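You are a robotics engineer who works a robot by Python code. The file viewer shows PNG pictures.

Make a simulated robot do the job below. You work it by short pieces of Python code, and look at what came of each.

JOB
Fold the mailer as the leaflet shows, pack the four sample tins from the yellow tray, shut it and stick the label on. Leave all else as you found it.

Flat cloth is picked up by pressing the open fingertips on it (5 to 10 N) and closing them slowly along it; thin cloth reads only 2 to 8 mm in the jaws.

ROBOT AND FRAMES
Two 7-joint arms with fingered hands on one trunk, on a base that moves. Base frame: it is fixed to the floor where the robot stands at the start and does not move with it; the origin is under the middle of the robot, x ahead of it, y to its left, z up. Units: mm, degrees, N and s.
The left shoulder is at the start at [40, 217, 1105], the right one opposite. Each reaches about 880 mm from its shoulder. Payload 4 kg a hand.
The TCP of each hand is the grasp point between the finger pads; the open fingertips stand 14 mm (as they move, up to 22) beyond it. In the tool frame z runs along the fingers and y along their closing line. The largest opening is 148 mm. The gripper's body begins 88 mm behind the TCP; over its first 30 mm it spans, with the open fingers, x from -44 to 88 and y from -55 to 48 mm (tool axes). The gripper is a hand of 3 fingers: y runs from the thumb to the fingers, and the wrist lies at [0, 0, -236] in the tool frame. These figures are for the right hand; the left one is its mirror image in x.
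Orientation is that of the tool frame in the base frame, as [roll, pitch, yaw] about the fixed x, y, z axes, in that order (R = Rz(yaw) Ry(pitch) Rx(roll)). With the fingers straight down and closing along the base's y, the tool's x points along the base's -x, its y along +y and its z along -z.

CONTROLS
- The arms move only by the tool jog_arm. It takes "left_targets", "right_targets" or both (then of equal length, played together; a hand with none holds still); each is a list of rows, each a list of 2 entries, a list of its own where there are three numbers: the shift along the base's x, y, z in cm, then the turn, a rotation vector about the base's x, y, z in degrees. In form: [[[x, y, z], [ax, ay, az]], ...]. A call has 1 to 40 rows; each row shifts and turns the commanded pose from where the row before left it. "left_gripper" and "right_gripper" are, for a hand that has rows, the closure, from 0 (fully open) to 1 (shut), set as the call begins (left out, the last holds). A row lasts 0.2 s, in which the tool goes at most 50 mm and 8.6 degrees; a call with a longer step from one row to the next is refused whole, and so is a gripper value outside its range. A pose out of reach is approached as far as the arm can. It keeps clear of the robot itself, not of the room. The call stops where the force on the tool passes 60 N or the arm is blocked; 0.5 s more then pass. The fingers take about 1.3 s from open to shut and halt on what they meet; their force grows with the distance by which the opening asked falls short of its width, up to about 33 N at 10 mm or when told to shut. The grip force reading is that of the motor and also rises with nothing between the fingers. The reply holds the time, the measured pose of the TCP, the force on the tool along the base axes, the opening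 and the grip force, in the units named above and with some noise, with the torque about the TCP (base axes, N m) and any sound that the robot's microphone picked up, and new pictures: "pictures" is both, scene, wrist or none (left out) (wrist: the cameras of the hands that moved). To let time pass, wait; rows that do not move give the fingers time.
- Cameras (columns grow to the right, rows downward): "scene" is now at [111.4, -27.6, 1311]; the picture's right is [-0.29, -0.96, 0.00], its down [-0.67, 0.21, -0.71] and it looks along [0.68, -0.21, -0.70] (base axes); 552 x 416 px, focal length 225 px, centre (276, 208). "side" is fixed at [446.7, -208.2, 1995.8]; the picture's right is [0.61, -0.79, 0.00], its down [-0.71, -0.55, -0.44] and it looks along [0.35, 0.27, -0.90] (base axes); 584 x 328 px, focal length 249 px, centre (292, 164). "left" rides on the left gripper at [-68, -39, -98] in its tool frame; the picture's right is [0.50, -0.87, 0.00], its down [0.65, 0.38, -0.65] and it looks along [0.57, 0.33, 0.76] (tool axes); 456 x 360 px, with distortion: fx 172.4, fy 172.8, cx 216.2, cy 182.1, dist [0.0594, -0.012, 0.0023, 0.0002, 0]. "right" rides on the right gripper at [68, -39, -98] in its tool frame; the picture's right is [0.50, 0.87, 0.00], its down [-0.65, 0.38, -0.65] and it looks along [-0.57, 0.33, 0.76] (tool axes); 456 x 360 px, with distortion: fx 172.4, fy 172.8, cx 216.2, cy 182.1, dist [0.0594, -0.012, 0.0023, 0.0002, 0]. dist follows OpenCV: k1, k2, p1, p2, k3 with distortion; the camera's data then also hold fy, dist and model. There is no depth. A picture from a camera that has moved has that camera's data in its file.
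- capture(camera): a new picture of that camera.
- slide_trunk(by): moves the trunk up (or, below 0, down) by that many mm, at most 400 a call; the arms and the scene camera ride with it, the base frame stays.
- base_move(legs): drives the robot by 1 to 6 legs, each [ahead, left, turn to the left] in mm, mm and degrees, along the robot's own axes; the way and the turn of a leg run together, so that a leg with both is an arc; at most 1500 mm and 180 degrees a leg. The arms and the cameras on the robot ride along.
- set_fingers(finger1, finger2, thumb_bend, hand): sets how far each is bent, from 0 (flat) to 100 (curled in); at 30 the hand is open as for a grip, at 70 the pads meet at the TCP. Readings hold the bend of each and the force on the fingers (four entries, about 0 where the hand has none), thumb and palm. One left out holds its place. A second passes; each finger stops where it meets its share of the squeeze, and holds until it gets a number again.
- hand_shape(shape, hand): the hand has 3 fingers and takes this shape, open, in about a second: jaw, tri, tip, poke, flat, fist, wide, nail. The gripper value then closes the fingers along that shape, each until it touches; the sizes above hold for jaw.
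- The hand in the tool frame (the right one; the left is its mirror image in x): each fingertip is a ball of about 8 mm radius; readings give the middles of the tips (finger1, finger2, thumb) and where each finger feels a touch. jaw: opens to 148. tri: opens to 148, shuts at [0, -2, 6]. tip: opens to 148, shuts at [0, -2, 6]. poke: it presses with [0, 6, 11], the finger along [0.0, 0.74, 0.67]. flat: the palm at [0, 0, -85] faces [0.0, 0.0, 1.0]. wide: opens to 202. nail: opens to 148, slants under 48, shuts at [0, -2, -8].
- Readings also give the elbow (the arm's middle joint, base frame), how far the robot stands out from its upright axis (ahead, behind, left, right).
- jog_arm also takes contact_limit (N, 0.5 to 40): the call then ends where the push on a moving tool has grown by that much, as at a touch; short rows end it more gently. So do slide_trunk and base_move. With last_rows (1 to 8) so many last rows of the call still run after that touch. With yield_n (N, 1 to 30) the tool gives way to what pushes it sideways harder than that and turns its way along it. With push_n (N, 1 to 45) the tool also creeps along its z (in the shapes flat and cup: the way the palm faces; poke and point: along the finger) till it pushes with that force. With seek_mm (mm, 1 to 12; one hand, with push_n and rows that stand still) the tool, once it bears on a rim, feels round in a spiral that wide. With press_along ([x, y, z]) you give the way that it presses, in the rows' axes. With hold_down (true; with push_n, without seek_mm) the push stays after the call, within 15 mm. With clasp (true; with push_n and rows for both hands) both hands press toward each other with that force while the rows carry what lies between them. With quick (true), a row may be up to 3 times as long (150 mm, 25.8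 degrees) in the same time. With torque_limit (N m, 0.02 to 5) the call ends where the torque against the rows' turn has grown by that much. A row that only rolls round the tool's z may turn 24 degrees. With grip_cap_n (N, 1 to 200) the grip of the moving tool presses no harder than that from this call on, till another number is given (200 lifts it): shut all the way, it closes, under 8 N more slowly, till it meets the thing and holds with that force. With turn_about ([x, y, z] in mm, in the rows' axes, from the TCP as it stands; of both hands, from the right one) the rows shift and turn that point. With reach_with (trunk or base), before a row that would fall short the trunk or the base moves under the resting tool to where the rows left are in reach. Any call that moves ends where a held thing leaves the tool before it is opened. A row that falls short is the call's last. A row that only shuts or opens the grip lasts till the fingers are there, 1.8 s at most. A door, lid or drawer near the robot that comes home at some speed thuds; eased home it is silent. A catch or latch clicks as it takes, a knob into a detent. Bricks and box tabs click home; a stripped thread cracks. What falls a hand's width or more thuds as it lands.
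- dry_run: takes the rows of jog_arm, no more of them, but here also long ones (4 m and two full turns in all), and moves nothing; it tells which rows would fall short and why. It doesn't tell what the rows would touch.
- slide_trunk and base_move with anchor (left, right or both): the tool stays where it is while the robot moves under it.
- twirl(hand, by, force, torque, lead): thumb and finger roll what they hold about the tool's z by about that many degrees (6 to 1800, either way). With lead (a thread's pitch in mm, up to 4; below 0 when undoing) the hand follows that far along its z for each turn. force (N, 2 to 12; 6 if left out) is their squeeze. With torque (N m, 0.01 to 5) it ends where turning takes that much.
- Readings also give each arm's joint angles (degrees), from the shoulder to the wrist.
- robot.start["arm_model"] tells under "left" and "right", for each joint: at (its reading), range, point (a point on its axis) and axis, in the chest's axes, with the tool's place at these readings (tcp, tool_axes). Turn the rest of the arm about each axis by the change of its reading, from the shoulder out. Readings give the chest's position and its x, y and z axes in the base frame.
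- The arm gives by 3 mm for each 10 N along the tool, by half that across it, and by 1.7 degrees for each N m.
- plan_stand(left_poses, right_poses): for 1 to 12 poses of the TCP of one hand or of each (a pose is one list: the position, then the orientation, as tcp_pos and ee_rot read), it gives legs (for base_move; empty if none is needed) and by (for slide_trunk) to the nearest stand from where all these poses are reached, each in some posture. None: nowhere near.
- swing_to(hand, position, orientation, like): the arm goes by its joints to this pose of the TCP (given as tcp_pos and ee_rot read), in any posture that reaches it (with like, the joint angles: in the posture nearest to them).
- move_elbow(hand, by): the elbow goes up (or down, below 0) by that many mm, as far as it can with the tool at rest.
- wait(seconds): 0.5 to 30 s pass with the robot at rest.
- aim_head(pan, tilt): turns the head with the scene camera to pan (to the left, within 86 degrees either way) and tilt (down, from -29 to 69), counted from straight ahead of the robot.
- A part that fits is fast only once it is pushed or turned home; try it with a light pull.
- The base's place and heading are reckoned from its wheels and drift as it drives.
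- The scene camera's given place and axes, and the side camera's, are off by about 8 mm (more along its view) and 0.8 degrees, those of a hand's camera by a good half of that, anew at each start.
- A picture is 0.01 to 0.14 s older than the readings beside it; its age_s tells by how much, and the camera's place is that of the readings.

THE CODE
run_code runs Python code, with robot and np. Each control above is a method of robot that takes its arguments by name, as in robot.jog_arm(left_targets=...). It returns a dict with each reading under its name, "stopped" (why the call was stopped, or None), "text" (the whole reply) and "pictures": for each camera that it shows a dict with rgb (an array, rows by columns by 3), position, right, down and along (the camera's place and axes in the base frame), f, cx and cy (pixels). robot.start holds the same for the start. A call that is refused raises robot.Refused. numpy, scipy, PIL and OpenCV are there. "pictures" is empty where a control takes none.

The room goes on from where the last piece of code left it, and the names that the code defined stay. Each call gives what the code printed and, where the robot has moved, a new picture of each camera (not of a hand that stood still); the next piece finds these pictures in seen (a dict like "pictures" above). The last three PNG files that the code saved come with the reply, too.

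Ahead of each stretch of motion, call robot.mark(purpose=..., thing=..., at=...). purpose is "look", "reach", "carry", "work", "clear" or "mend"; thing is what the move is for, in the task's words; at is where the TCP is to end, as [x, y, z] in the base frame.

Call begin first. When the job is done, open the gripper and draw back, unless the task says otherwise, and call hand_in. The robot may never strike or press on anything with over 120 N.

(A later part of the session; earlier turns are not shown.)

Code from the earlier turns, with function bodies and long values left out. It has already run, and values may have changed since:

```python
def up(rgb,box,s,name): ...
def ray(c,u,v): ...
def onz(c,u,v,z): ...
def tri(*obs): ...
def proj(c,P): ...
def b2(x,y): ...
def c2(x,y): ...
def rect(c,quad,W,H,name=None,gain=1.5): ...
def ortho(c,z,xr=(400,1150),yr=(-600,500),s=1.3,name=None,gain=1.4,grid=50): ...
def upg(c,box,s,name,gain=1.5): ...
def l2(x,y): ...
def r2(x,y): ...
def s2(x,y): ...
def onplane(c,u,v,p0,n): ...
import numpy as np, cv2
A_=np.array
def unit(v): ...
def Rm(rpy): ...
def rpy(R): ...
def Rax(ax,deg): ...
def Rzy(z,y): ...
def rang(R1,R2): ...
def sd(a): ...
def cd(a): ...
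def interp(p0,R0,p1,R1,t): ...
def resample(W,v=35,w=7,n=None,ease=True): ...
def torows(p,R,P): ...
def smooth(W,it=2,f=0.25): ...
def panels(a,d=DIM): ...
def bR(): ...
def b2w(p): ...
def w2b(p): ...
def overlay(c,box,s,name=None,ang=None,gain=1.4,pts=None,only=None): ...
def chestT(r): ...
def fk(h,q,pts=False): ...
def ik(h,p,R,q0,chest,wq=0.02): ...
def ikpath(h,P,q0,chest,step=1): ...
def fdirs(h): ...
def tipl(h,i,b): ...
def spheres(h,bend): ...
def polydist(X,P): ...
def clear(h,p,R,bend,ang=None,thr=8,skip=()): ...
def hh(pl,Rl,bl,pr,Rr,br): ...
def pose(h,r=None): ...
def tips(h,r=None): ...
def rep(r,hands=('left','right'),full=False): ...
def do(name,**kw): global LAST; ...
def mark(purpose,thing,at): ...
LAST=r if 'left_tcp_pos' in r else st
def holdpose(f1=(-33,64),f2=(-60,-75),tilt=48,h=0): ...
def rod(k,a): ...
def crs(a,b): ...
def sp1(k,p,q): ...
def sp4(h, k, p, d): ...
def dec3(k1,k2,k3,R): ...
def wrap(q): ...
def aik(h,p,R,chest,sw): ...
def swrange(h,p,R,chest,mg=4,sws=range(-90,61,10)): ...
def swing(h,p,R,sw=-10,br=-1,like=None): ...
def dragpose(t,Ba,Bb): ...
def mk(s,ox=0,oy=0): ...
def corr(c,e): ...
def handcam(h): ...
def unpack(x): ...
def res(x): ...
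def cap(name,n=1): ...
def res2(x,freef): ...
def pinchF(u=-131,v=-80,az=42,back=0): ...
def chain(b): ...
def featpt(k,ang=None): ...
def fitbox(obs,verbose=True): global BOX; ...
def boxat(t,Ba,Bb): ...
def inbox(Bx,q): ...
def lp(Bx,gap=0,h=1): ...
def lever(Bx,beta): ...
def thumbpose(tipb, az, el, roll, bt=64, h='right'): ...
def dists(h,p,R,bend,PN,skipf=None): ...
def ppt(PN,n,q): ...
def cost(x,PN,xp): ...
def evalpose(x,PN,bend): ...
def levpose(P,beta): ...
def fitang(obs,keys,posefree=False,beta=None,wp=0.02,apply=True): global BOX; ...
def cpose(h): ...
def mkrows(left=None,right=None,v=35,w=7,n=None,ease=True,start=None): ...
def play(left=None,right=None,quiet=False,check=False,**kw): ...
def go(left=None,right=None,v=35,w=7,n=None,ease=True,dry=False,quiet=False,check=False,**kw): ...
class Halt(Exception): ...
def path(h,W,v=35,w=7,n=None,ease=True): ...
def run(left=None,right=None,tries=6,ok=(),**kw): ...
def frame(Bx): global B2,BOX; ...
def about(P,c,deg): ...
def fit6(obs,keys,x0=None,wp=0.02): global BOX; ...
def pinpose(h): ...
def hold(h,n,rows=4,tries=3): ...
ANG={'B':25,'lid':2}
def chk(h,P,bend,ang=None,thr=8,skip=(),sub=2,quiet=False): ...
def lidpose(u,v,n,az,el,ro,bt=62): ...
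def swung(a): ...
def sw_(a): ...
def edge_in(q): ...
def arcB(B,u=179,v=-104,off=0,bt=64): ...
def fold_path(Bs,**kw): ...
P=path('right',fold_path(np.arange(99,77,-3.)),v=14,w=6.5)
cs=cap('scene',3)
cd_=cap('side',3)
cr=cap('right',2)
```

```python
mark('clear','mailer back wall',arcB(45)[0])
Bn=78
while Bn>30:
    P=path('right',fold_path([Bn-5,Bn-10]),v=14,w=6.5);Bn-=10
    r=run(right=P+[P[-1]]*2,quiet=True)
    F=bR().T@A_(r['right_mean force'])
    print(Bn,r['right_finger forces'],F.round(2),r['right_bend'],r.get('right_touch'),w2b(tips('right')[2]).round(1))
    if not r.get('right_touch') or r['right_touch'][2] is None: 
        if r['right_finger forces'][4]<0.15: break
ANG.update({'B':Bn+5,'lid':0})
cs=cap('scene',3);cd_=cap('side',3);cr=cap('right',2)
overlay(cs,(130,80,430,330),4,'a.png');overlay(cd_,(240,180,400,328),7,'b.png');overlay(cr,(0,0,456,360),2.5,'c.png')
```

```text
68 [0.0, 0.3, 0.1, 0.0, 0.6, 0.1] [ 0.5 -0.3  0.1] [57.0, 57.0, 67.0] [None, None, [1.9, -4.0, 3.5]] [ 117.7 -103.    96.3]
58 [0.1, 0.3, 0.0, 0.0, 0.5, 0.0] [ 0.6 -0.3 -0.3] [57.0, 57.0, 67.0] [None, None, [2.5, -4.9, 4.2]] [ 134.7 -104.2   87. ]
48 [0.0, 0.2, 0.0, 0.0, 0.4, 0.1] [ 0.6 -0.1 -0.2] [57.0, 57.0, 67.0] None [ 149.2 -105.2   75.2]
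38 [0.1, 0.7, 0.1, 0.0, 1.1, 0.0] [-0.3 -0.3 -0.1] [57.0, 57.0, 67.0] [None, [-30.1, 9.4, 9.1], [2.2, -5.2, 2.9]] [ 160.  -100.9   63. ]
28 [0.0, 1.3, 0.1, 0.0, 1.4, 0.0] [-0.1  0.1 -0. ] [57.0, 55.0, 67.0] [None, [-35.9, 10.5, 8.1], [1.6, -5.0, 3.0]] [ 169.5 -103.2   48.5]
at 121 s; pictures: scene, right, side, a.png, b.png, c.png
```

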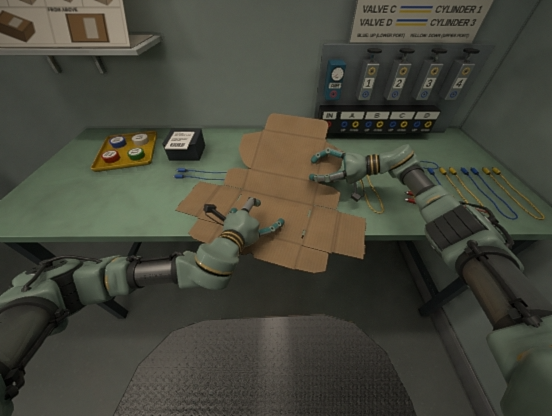

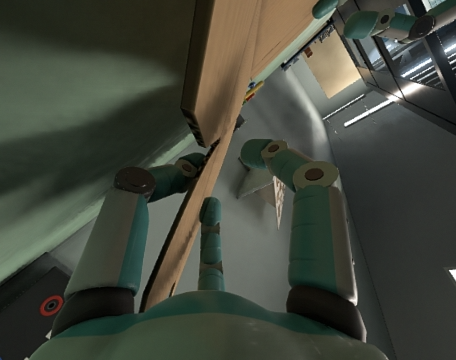

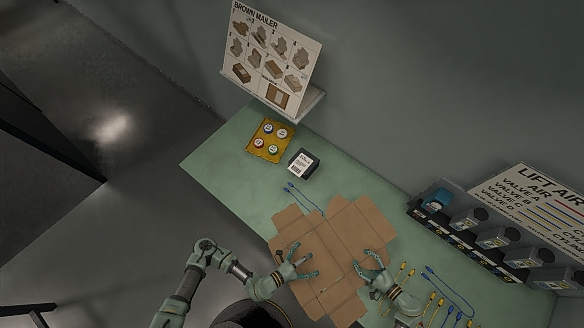

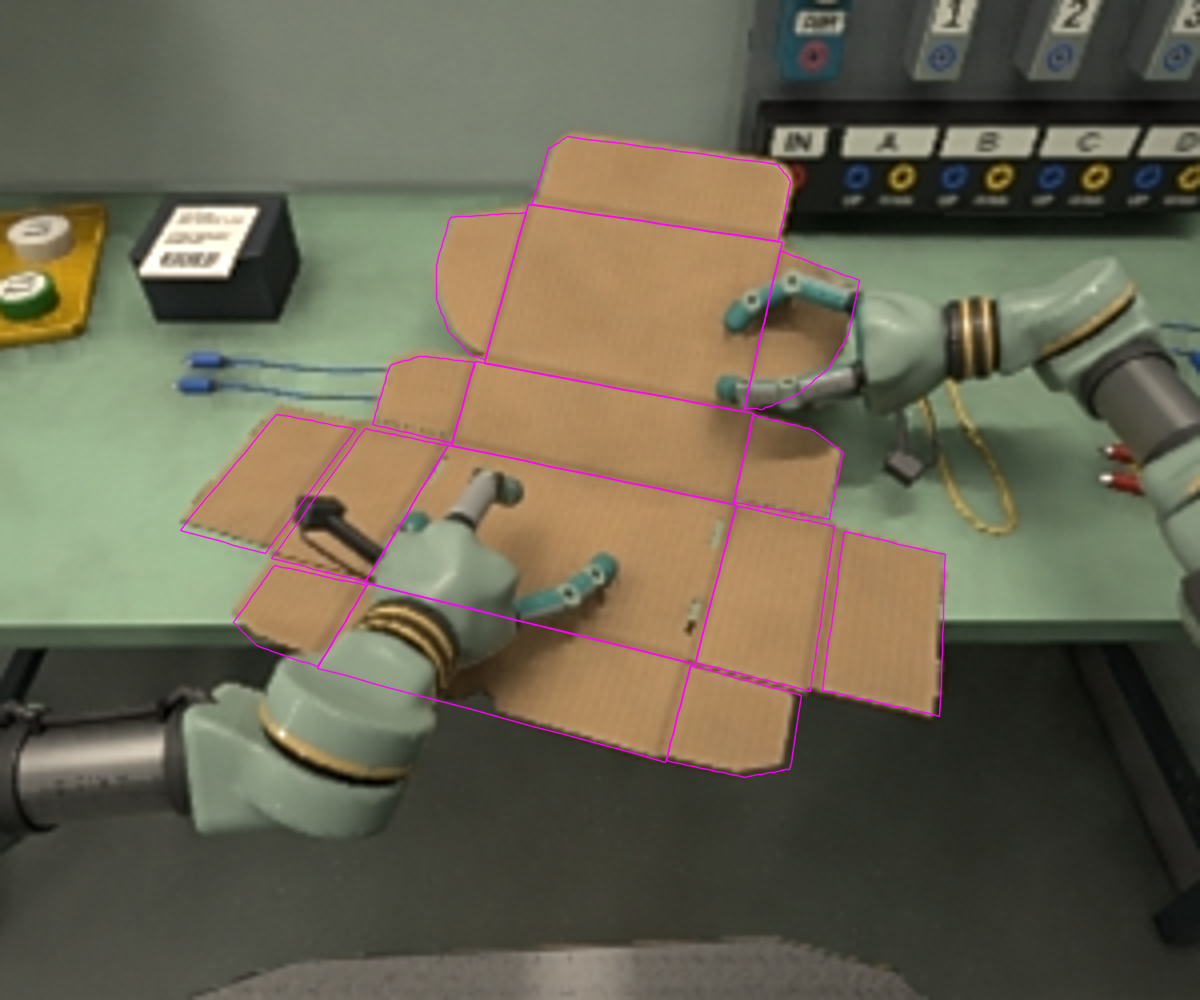

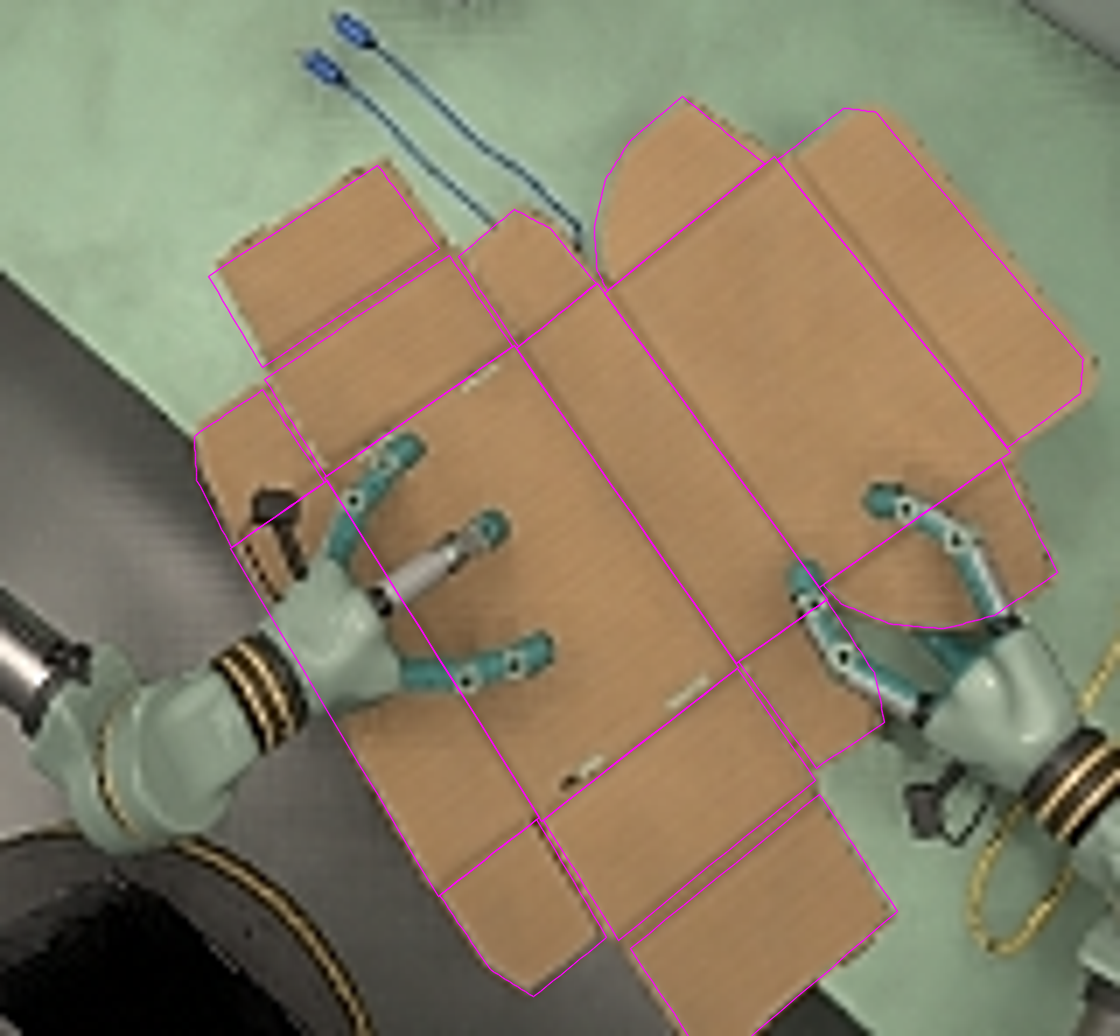

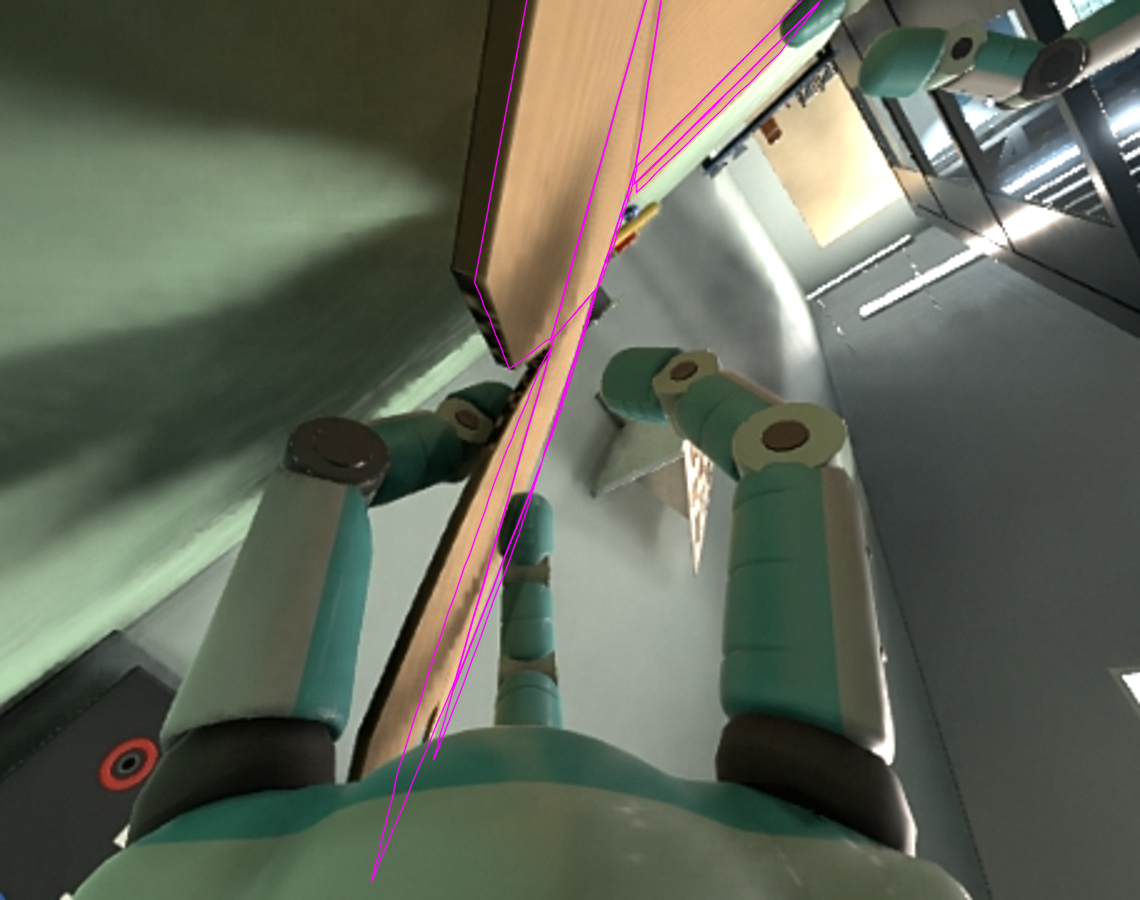

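```python
SCH=A_([[24,94,19,-14],[35,93,18,-30],[55,92,17,-55],[80,90,16,-81],[100,87,16,-101],[120,82,16,-121],[140,77,16,-139]])
for B in (35,45,60,80,100,120,135):
    p,R=arcB(B,v=-101,bt=66);print(B,clear('right',p,R,(57,57,66),{'B':B},thr=13))
def fold_path(Bs,**kw): return [arcB(B,v=-101,bt=66,**kw) for B in Bs]
def show(r):
    F=bR().T@A_(r['right_mean force']) if r.get('right_mean force') else None
    t=w2b(tips('right')[2]);Bm=np.degrees(np.arctan2(t[2],t[0]-76.3))+5.3
    print('t',r['clock'],'B~',round(Bm,1),r['right_finger forces'],None if F is None else F.round(2),'now',(bR().T@A_(r['right_force'])).round(1),r['right_bend'],r.get('right_touch'),t.round(1),r.get('left_still pressing with'))
mark('work','mailer back wall',arcB(84)[0])
r=run(right=path('right',fold_path(np.arange(33,86,4.)),v=14,w=6.5),quiet=True,check=True);show(r)
for i in range(3): show(do('wait',seconds=0.7))
```

```text
35 {'lid:f1.2': 10.6, 'lid:tip1': 9.1, 'lid:f2.2': 1.4, 'lid:tip2': 0.5, 'DR:f2.0': 9.9, 'DR:f2.1': 7.9, 'DR:f2.2': 1.5, 'DR:tip2': 3.4}
45 {'lid:f1.2': 12.2, 'lid:tip1': 10.9, 'lid:f2.2': 1.6, 'lid:tip2': 0.5, 'DR:f2.0': 11.8, 'DR:f2.1': 9.2, 'DR:f2.2': 1.8, 'DR:tip2': 3.4}
60 {'lid:tip1': 12.9, 'lid:f2.2': 2.0, 'lid:tip2': 0.5, 'DR:f2.1': 11.2, 'DR:f2.2': 2.2, 'DR:tip2': 3.4}
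80 {'lid:f2.2': 2.4, 'lid:tip2': 0.5, 'DR:f2.2': 2.7, 'DR:tip2': 3.4}
100 {'lid:f2.2': 2.7, 'lid:tip2': 0.5, 'DR:f2.2': 3.0, 'DR:tip2': 3.4, 'DR:body-120': 12.5}
120 {'lid:f2.2': 2.8, 'lid:tip2': 0.5, 'DR:palm': 10.8, 'DR:f2.2': 3.1, 'DR:tip2': 3.4, 'DR:body-120': 10.6}
135 {'lid:f2.2': 3.0, 'lid:tip2': 0.5, 'DR:f1.0': 9.9, 'DR:palm': 7.3, 'DR:f2.2': 3.3, 'DR:tip2': 3.4, 'DR:body-120': 8.7}
t 124.7 B~ 88.9 [0.1, 0.1, 0.1, 0.0, 1.0, 0.0] None now [ 1.5  0.8 -0.6] [57.0, 57.0, 67.0] [None, None, [-0.3, -5.0, 5.5]] [  87.7 -105.9  102.6] 22
t 125.4 B~ 89.0 [0.0, 0.0, 0.1, 0.0, 0.9, 0.1] [ 0.8 -0.  -0.4] now [ 1.2  0.3 -0.3] [57.0, 57.0, 67.0] [None, None, [0.1, -4.9, 5.2]] [  87.6 -105.9  102.5] 22
t 126.1 B~ 89.0 [0.1, 0.0, 0.0, 0.0, 0.9, 0.0] [ 0.6  0.4 -0.5] now [1.3 0.6 0.2] [57.0, 57.0, 67.0] [None, None, [0.9, -4.7, 5.5]] [  87.6 -105.9  102.6] 22
t 126.8 B~ 89.0 [0.1, 0.0, 0.1, 0.1, 0.8, 0.0] [ 0.9  0.  -0.4] now [ 1.5  0.8 -0.7] [57.0, 57.0, 67.0] [None, None, [-0.9, -4.3, 4.7]] [  87.6 -105.9  102.6] 22
at 127 s; pictures: scene, right, side
```

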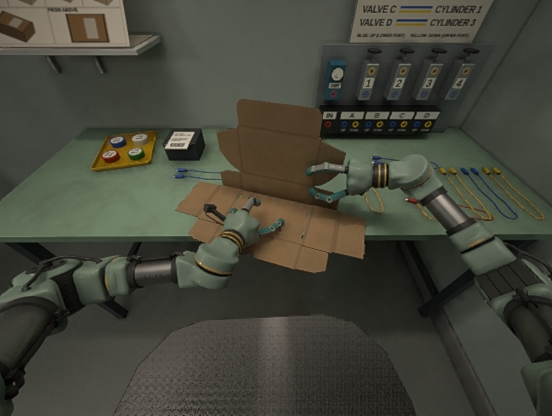

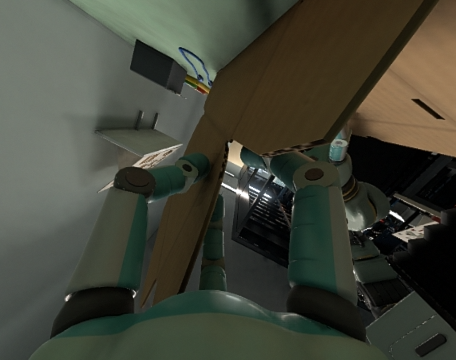

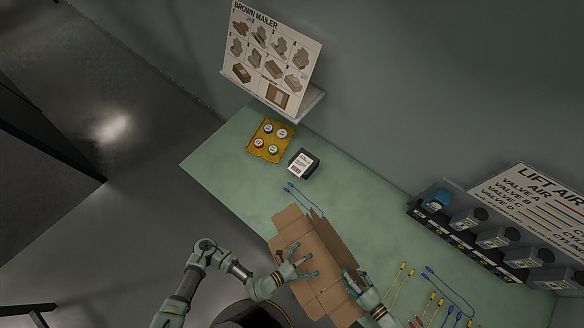

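```python
def arcD(B,u,v,bt=66):
    az=np.interp(B,[60,90,120,140,165],[92,88,85,86,88]);el=np.interp(B,[90,140,165],[16,13,13]);ro=np.interp(B,[60,90,165],[-61,-91,-165])
    return thumbpose(ppt(panels({'B':B}),'lid',[u,v,-9.5]),az,el,ro,bt)
for B in (90,110,132,145,155,162,166):
    p,R=arcD(B,211,-132)
    print(B,p.round(),clear('right',p,R,(63,63,66),{'B':B},thr=7),swrange('right',p,R,chestT(LAST))[:72])
HL=holdpose((-35,378),(-35,236),73,3)
PL=resample(smooth([pose('left'),holdpose((-40,105),(-40,-37),73,16),holdpose((-48,200),(-48,58),73,18),holdpose((-40,375),(-40,233),73,18),HL]),40,6)
chk('left',PL,(31,30,68),{'B':132},thr=10)
print(clear('left',*HL,(31,30,68),{'B':165},thr=25))
print(robot.dry_run(left_targets=torows(*pose('left'),PL))['text'])
print([b2w([-35,v,0]).round() for v in (378,236)])
```

```text
90 [ 602. -384.  940.] {'DR:f2.2': 2.5, 'DR:tip2': 0.5} + #############333  - #########557#333 [47, 48, -39, 91, -80, 62, 18] [4
110 [ 558. -370.  929.] {'DR:f2.2': 2.8, 'DR:tip2': 0.5} + #############333  - #########75##333 [37, 50, -33, 104, -85, 54, 8] [3
132 [ 517. -357.  901.] {'DR:f2.2': 3.3, 'DR:tip2': 0.5} + #############333  - #######77#5##333 [26, 50, -28, 112, -88, 50, -12] 
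145 [ 499. -351.  877.] {'DR:f2.2': 3.5, 'DR:tip2': 0.5} + #############333  - ####7777##5##333 [21, 49, -26, 113, -88, 49, -28] 
155 [ 489. -348.  856.] {'DR:f2.2': 3.7, 'DR:tip2': 0.5} + #############333  - #77777####5##333 [18, 48, -25, 112, -87, 49, -42] 
162 [ 484. -347.  840.] {'DR:f2.2': 3.8, 'DR:tip2': 0.5, 'SR:f0.1': 2.6, 'IR:f0.0': 6.2, 'IR:f0.1': 5.8} + ##############33  - 7777######5###33 [22, 53, -37, 111, -75, 40, -55] 
166 [ 482. -346.  831.] {'DR:f2.2': 3.8, 'DR:tip2': 0.5, 'SR:f0.0': 2.1, 'SR:f0.1': -4.8, 'SR:f0.2': 0.5, 'SR:tip0': 2.3, 'IR:f0.0': -1.4, 'IR:f0.1': 1.2, 'table:f0.1': 2.8} + #############733  - 777#######5###33 [15, 46, -26, 110, -86, 50, -57] 
  chk left 9 {'IL:tip1': (2.3, 8.0), 'IL:f1.2': (4.2, 8.0), 'base:tip1': (4.5, 0.0), 'base:tip0': (5.0, 0.0), 'table:tip1': (5.0, 8.0), 'table:tip0': (5.6, 8.0), 'base:f1.2': (6.4, 0.0), 'base:f0.2': (6.9, 0.0), 'table:f1.2': (6.9, 8.0), 'table:f0.2': (7.5, 8.0)}
{'IL:f1.1': 14.6, 'IL:f1.2': 4.2, 'IL:tip1': 2.3, 'table:f0.1': 17.6, 'table:f0.2': 7.5, 'table:tip0': 5.6, 'table:f1.1': 17.3, 'table:f1.2': 6.9, 'table:tip1': 5.0}
every row is in reach
left fingertips at the last pose, as now bent (base frame): [[680.0, 135.0, 813.0], [634.0, 2.0, 813.0], [667.0, 66.0, 852.0]]
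[array([674., 139., 803.]), array([627.,   5., 803.])]
at 127 s; pictures: scene, side
```

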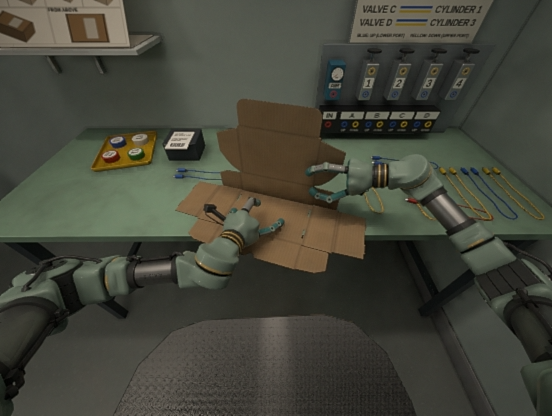

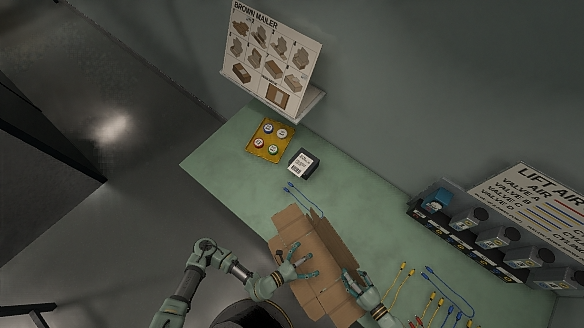

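```python
def arcD(B,u,v,bt=67):
    az=np.interp(B,[60,90,120,140,165],[92,88,85,86,88]);el=np.interp(B,[90,140,165],[16,14,17]);ro=np.interp(B,[60,90,140,165],[-61,-91,-139,-159])
    return thumbpose(ppt(panels({'B':B}),'lid',[u,v,-9.5]),az,el,ro,bt)
for B in (132,155,163): print(B,clear('right',*arcD(B,211,-127),(67,61,67),{'B':B},thr=7))
r=do('set_fingers',finger1=66,finger2=61,hand='right');show(r)
Bs=np.arange(93,131,3.);W=[arcD(B,np.interp(B,[89,118],[179,211]),np.interp(B,[89,118],[-104,-127])) for B in Bs]
mark('work','mailer back wall',W[-1][0])
r=run(right=path('right',W+[W[-1]],v=16,w=6.5)+[W[-1]]*2,quiet=True,check=True);show(r)
ANG.update({'B':129,'lid':0})
cs=cap('scene',3);cd_=cap('side',3);cr=cap('right',2)
overlay(cs,(130,80,430,330),4,'a.png');overlay(cd_,(240,180,400,328),7,'b.png');overlay(cr,(0,0,456,360),2.5,'c.png')
```

```text
132 {'DR:f0.2': 3.6, 'DR:tip0': 3.3, 'DR:f2.2': 3.4, 'DR:tip2': 0.5}
155 {'DR:f0.1': 4.9, 'DR:f0.2': 3.2, 'DR:tip0': 3.5, 'DR:f1.0': 4.8, 'DR:f1.1': 4.7, 'DR:f1.2': 5.3, 'DR:f2.2': 4.0, 'DR:tip2': 0.5}
163 {'DR:f0.1': 4.3, 'DR:f0.2': 3.1, 'DR:tip0': 3.6, 'DR:f1.0': 4.6, 'DR:f1.1': 1.4, 'DR:f1.2': 3.3, 'DR:tip1': 6.6, 'DR:f2.2': 4.2, 'DR:tip2': 0.5, 'SR:f0.1': 5.4}
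t 128.2 B~ 89.0 [0.1, 0.0, 0.1, 0.1, 0.9, 0.1] [ 0.9  0.1 -0.4] now [ 1.6  0.6 -0.1] [66.0, 61.0, 67.0] [None, None, [0.1, -5.0, 5.1]] [  87.7 -105.8  102.5] 22
t 130.8 B~ 131.7 [0.0, 0.0, 0.0, 0.1, 0.9, 0.0] [1.3 0.1 0.2] now [ 0.9 -0.   0. ] [66.0, 61.0, 67.0] [None, None, [0.8, -4.7, 4.9]] [  -3.9 -131.3  108.6] 22
at 131 s; pictures: scene, right, side, a.png, b.png, c.png
```

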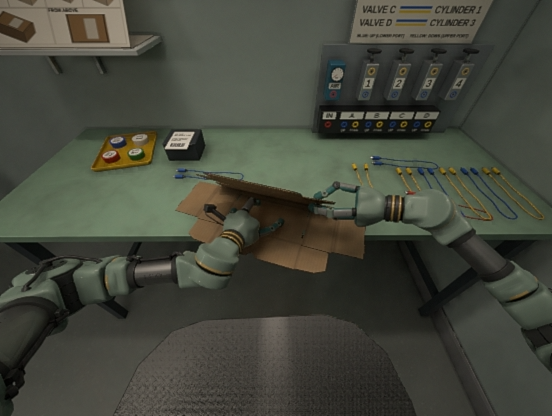

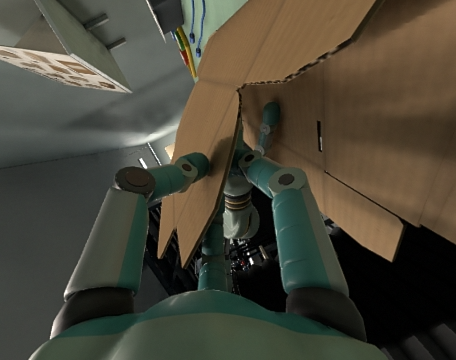

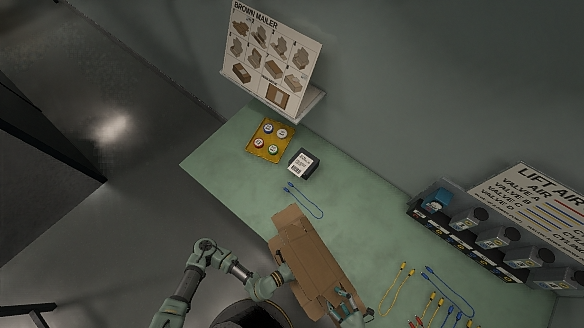

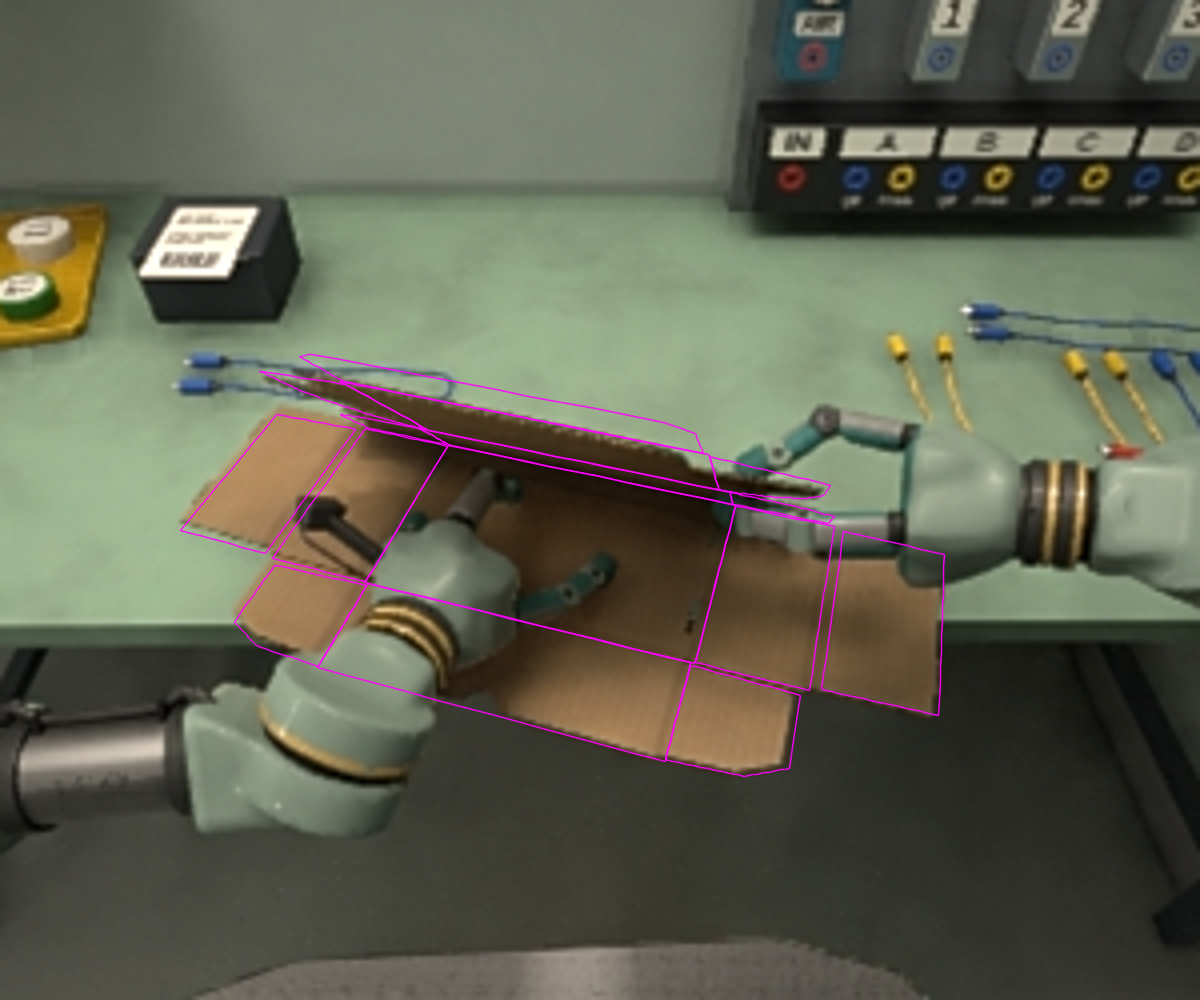

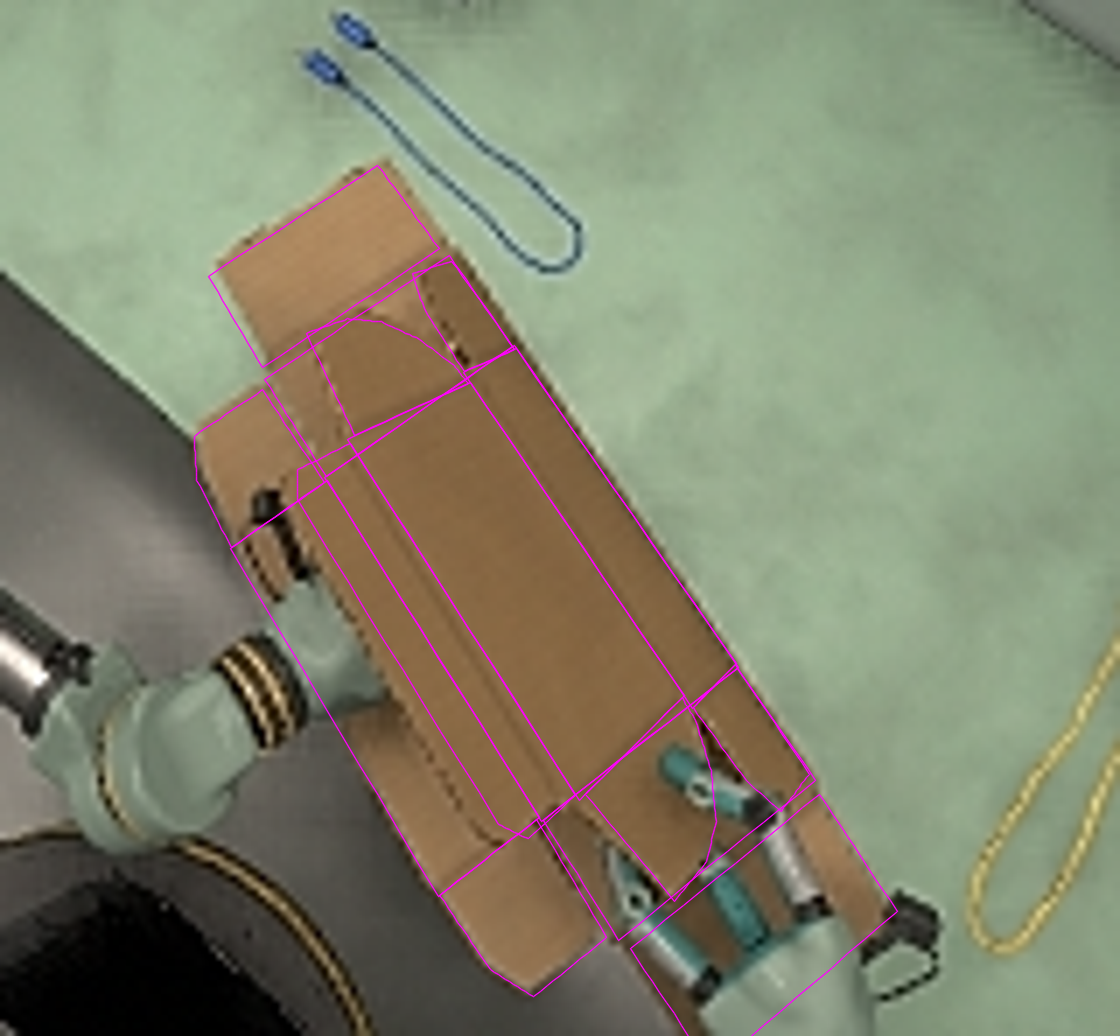

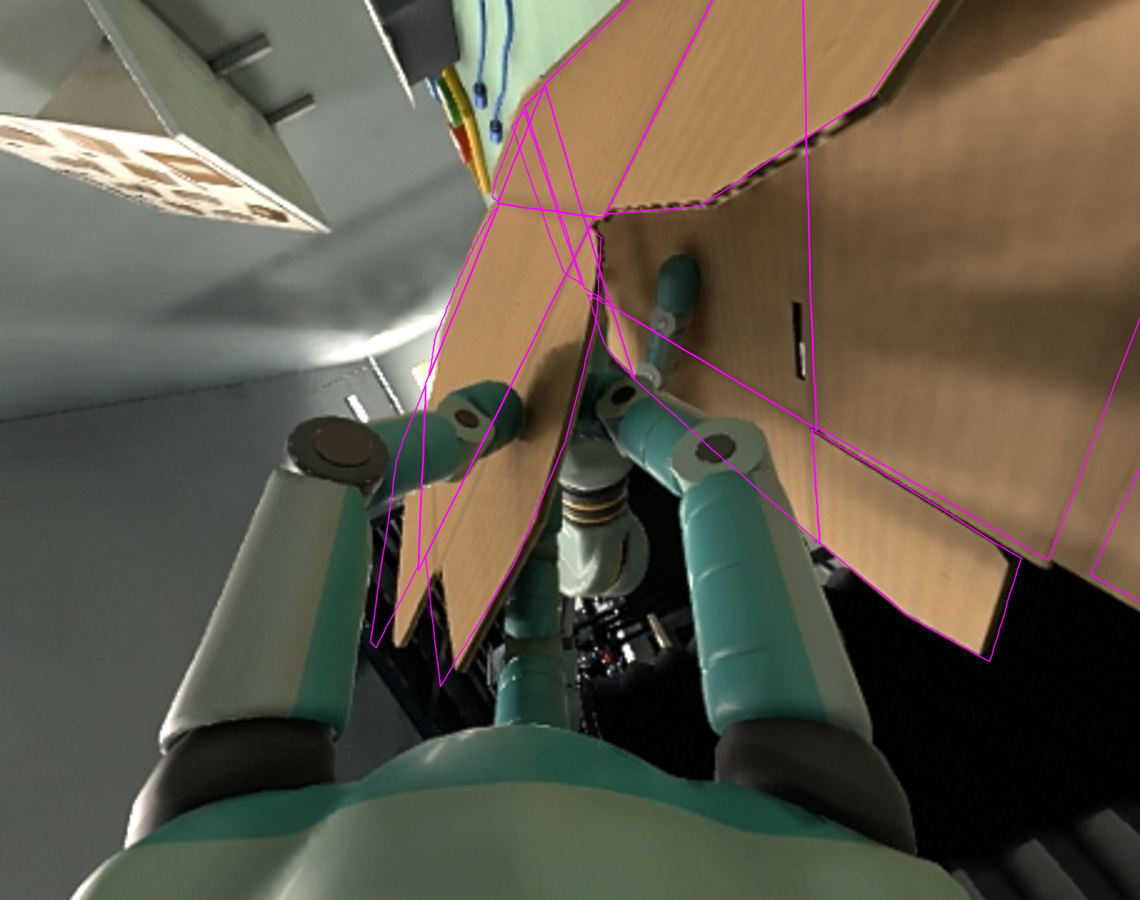

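```python
ANG.update({'B':128.5,'lid':4.5})
p,R=pose('left')
PL=resample(smooth([(p,R),holdpose((-26,100),(-26,-42),73,10),holdpose((-48,118),(-48,-24),73,18),holdpose((-52,200),(-52,58),73,18),holdpose((-40,375),(-40,233),73,18),HL]),40,6)
PL=[interp(p,R,*holdpose((-24,100),(-24,-42),73,9),t) for t in (0.5,1)]+resample(smooth([holdpose((-24,100),(-24,-42),73,9),holdpose((-48,112),(-48,-30),73,17),holdpose((-52,200),(-52,58),73,18),holdpose((-40,375),(-40,233),73,18),HL]),40,6)
o=chk('left',PL,(31,30,68),thr=12)
mark('reach','mailer side flap',HL[0])
r=run(left=PL,check=True);print(r['right_finger forces'])
r=hold('left',16)
cs=cap('scene',3);cd_=cap('side',3)
overlay(cs,(130,80,430,330),4,'a.png');overlay(cd_,(240,180,400,328),7,'b.png')
```

```text
chk left 11 {'base:tip1': (-1.5, 0.0), 'base:tip0': (-1.0, 0.0), 'base:f1.2': (0.4, 0.0), 'base:f0.2': (0.8, 0.0), 'table:tip1': (1.2, 0.0), 'table:tip0': (1.7, 0.0), 'IL:tip1': (2.3, 10.0), 'table:f1.2': (3.1, 0.0), 'table:f0.2': (3.5, 0.0), 'IL:f1.2': (4.2, 10.0), 'lid:f2.1': (7.1, 1.0), 'base:f1.1': (10.6, 0.0), 'base:f0.1': (10.9, 0.0), 'lid:f2.2': (11.2, 1.0), 'lid:tip2': (11.5, 1.0)}
t 132.1 stopped: stopped in row 5 (left hand): the held thing left the tool; the commanded pose is now the measured one
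  left p [569.3, -172.9, 853.9] rot [-108.0, 0.1, -109.3] F [-0.6, -0.1, 1.6] T [-0.07, 0.05, 0.01] w 70.9 gf 0.2 bend [31.0, 30.0, 69.0] ff [0.0, 1.2, 0.1, 0.0, 0.0, 0.0]
    q [53.8, 34.2, -83.3, 125.3, 12.7, -84.9, -77.4] elbow [313.3, 177.1, 919.5] tips(box) [[-35.8, 118.7, 10.8], [-38.3, -21.4, 8.5], [-21.5, 49.2, 60.2]]
  >> left_touch: [-, [75.4, 50.1, 11.9], -]
  >> right_touch: [-, -, [-0.4, -4.4, 5.2]]
  >> left joints allow a turn about the tool's z of: [160.0, -160.0]
  >> stopped in row 5 (left hand): the held thing left the tool; the commanded pose is now the measured one
t 135.2 stopped: None
  left p [653.2, 68.8, 853.5] rot [-106.6, -0.2, -109.2] F [-0.8, 0.1, 1.1] T [0.01, 0.05, -0.05] w 70.9 gf 0.4 bend [31.0, 29.0, 69.0] ff [0.1, 0.8, 0.1, 0.0, 0.1, 0.0]
    q [57.9, 62.1, -80.8, 104.8, -4.7, -27.7, -83.7] elbow [227.6, 306.4, 1006.0] tips(box) [[-35.3, 374.3, 9.9], [-37.5, 234.2, 8.3], [-22.1, 305.1, 60.0]]
  >> left_touch: [-, [75.0, 50.2, 12.1], -]
  >> right_touch: [-, -, [0.5, -4.7, 5.2]]
  >> left joints allow a turn about the tool's z of: [150.0, -360.0]
   cmd-meas left [3.3 0.8 1.5] 0.4
[0.0, 0.0, 0.0, 0.0, 0.8, 0.0]
t 136.4 stopped: None
  left p [652.8, 66.5, 847.4] rot [-106.6, -0.7, -109.5] F [-3.0, 1.9, 10.2] T [-0.24, 0.26, -0.13] w 69.7 gf 5.3 bend [32.0, 31.0, 69.0] ff [2.8, 7.1, 0.1, 0.0, 0.1, 0.1]
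    q [56.1, 61.7, -79.6, 103.7, -7.0, -26.5, -82.8] elbow [226.7, 306.6, 999.5] tips(box) [[-34.5, 370.7, 6.1], [-34.3, 231.2, 9.1], [-21.8, 302.8, 53.9]]
  >> left_mean force: [-1.91, 1.28, 6.22]
  >> left_still pressing with: 16
  >> left_touch: [[-73.1, 43.9, 13.3], [74.7, 42.6, 12.6], -]
  >> right_mean force: [0.32, -0.43, 0.81]
  >> right_touch: [-, -, [0.6, -4.8, 4.9]]
  >> left joints allow a turn about the tool's z of: [150.0, -360.0]
at 136 s; pictures: scene, left, side, a.png, b.png
```

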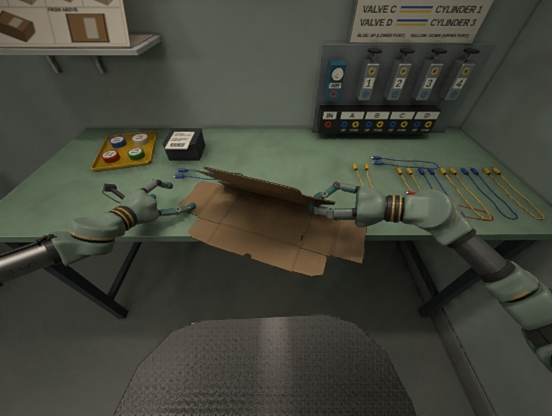

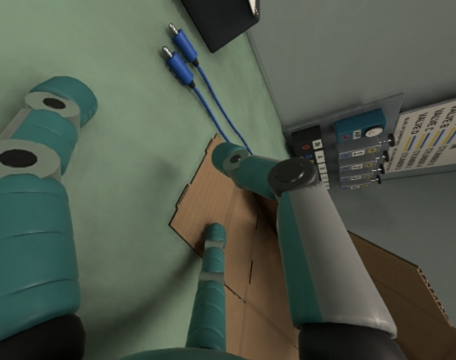

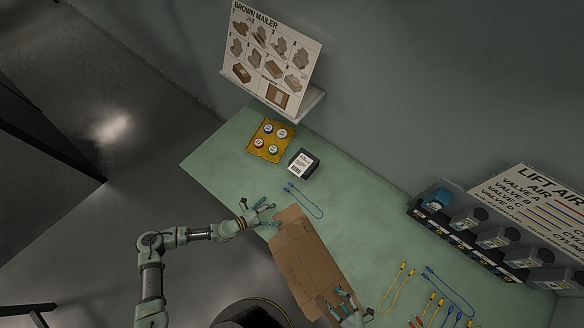

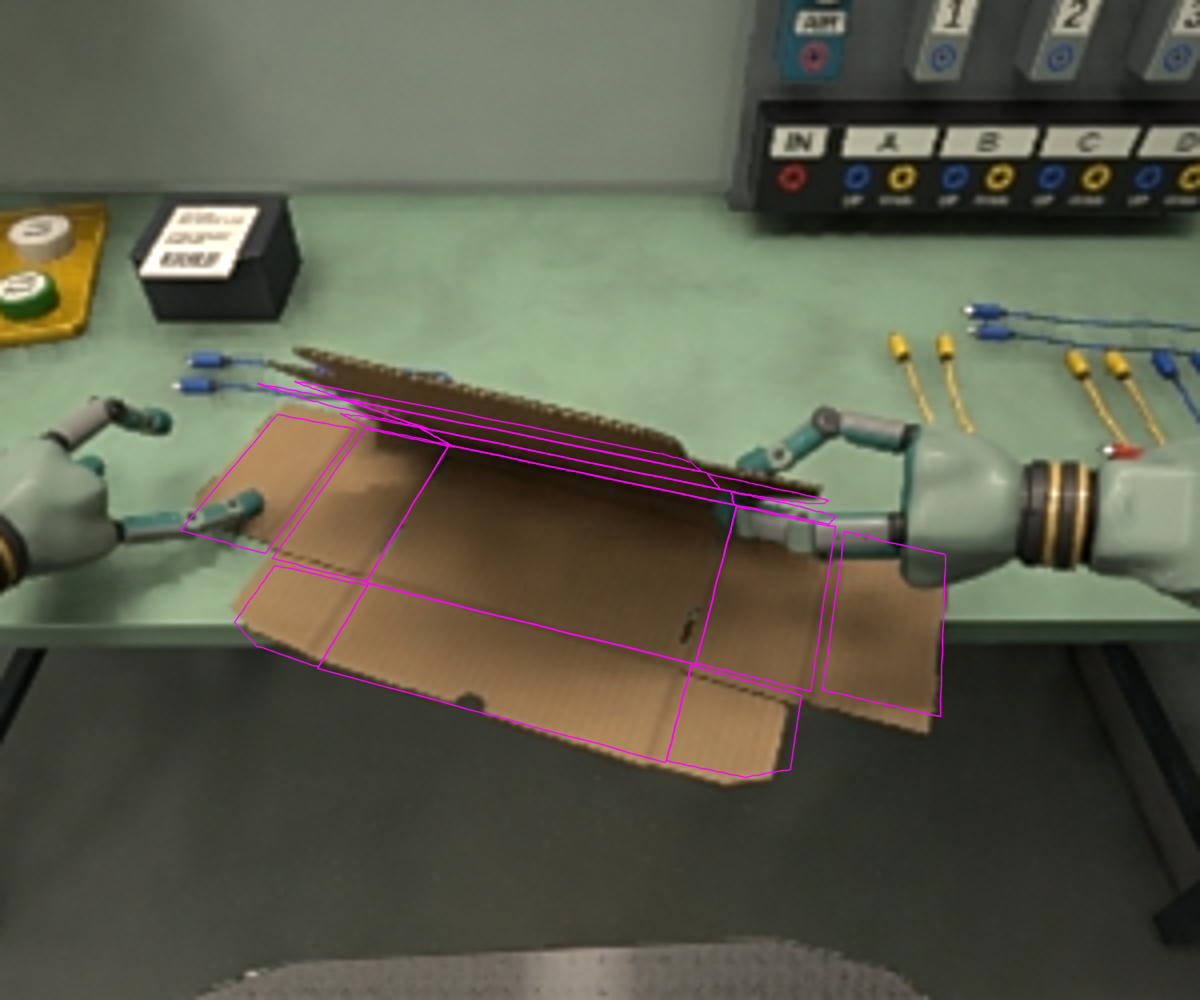

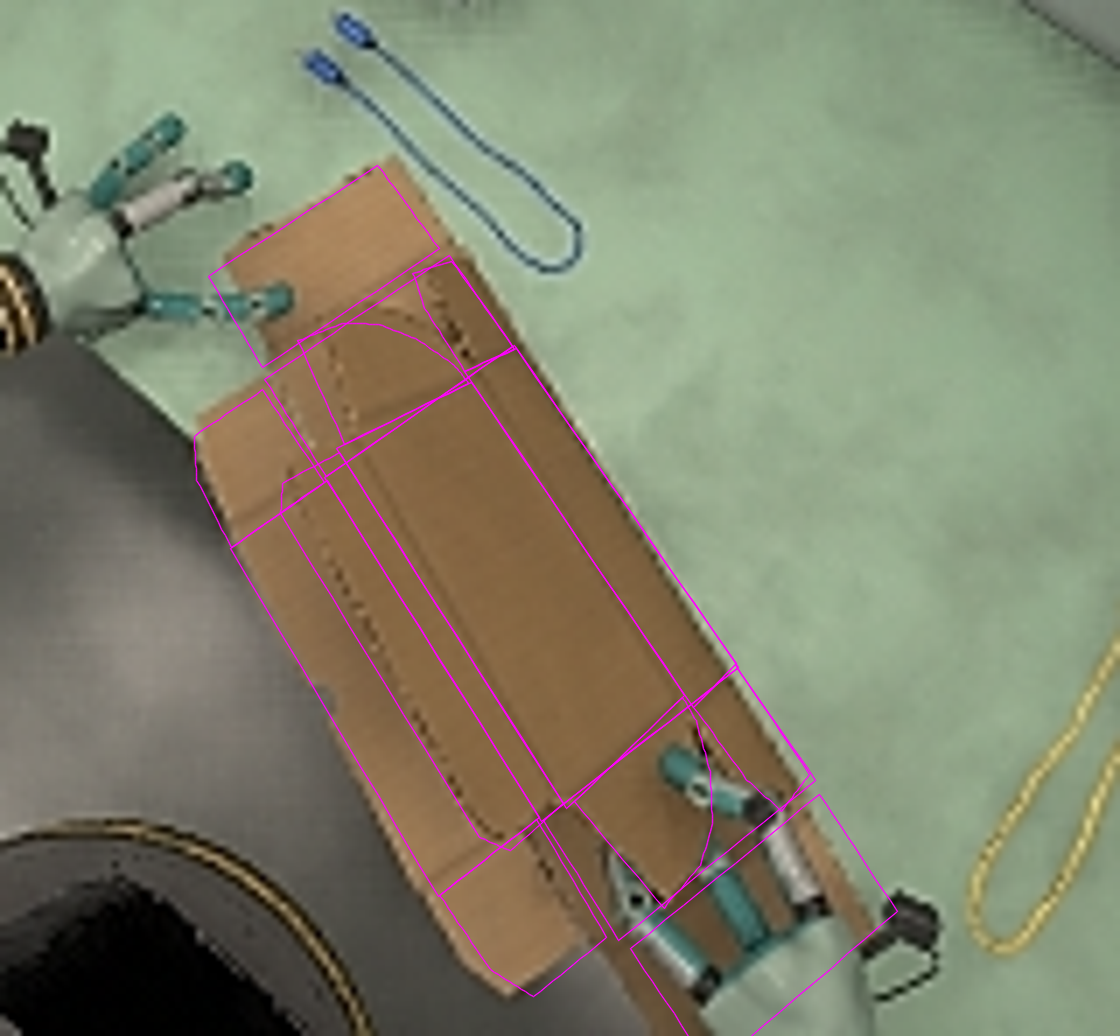

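```python
overlay(cs,(160,160,380,290),5.5,'a.png',ang=False,gain=1.6);overlay(cd_,(255,195,375,328),8,'b.png',ang=False,gain=1.6)
cl=cap('left',2);overlay(cl,(100,60,456,360),3,'c.png',gain=1.6)
```

```text
at 136 s; pictures: a.png, b.png, c.png
```

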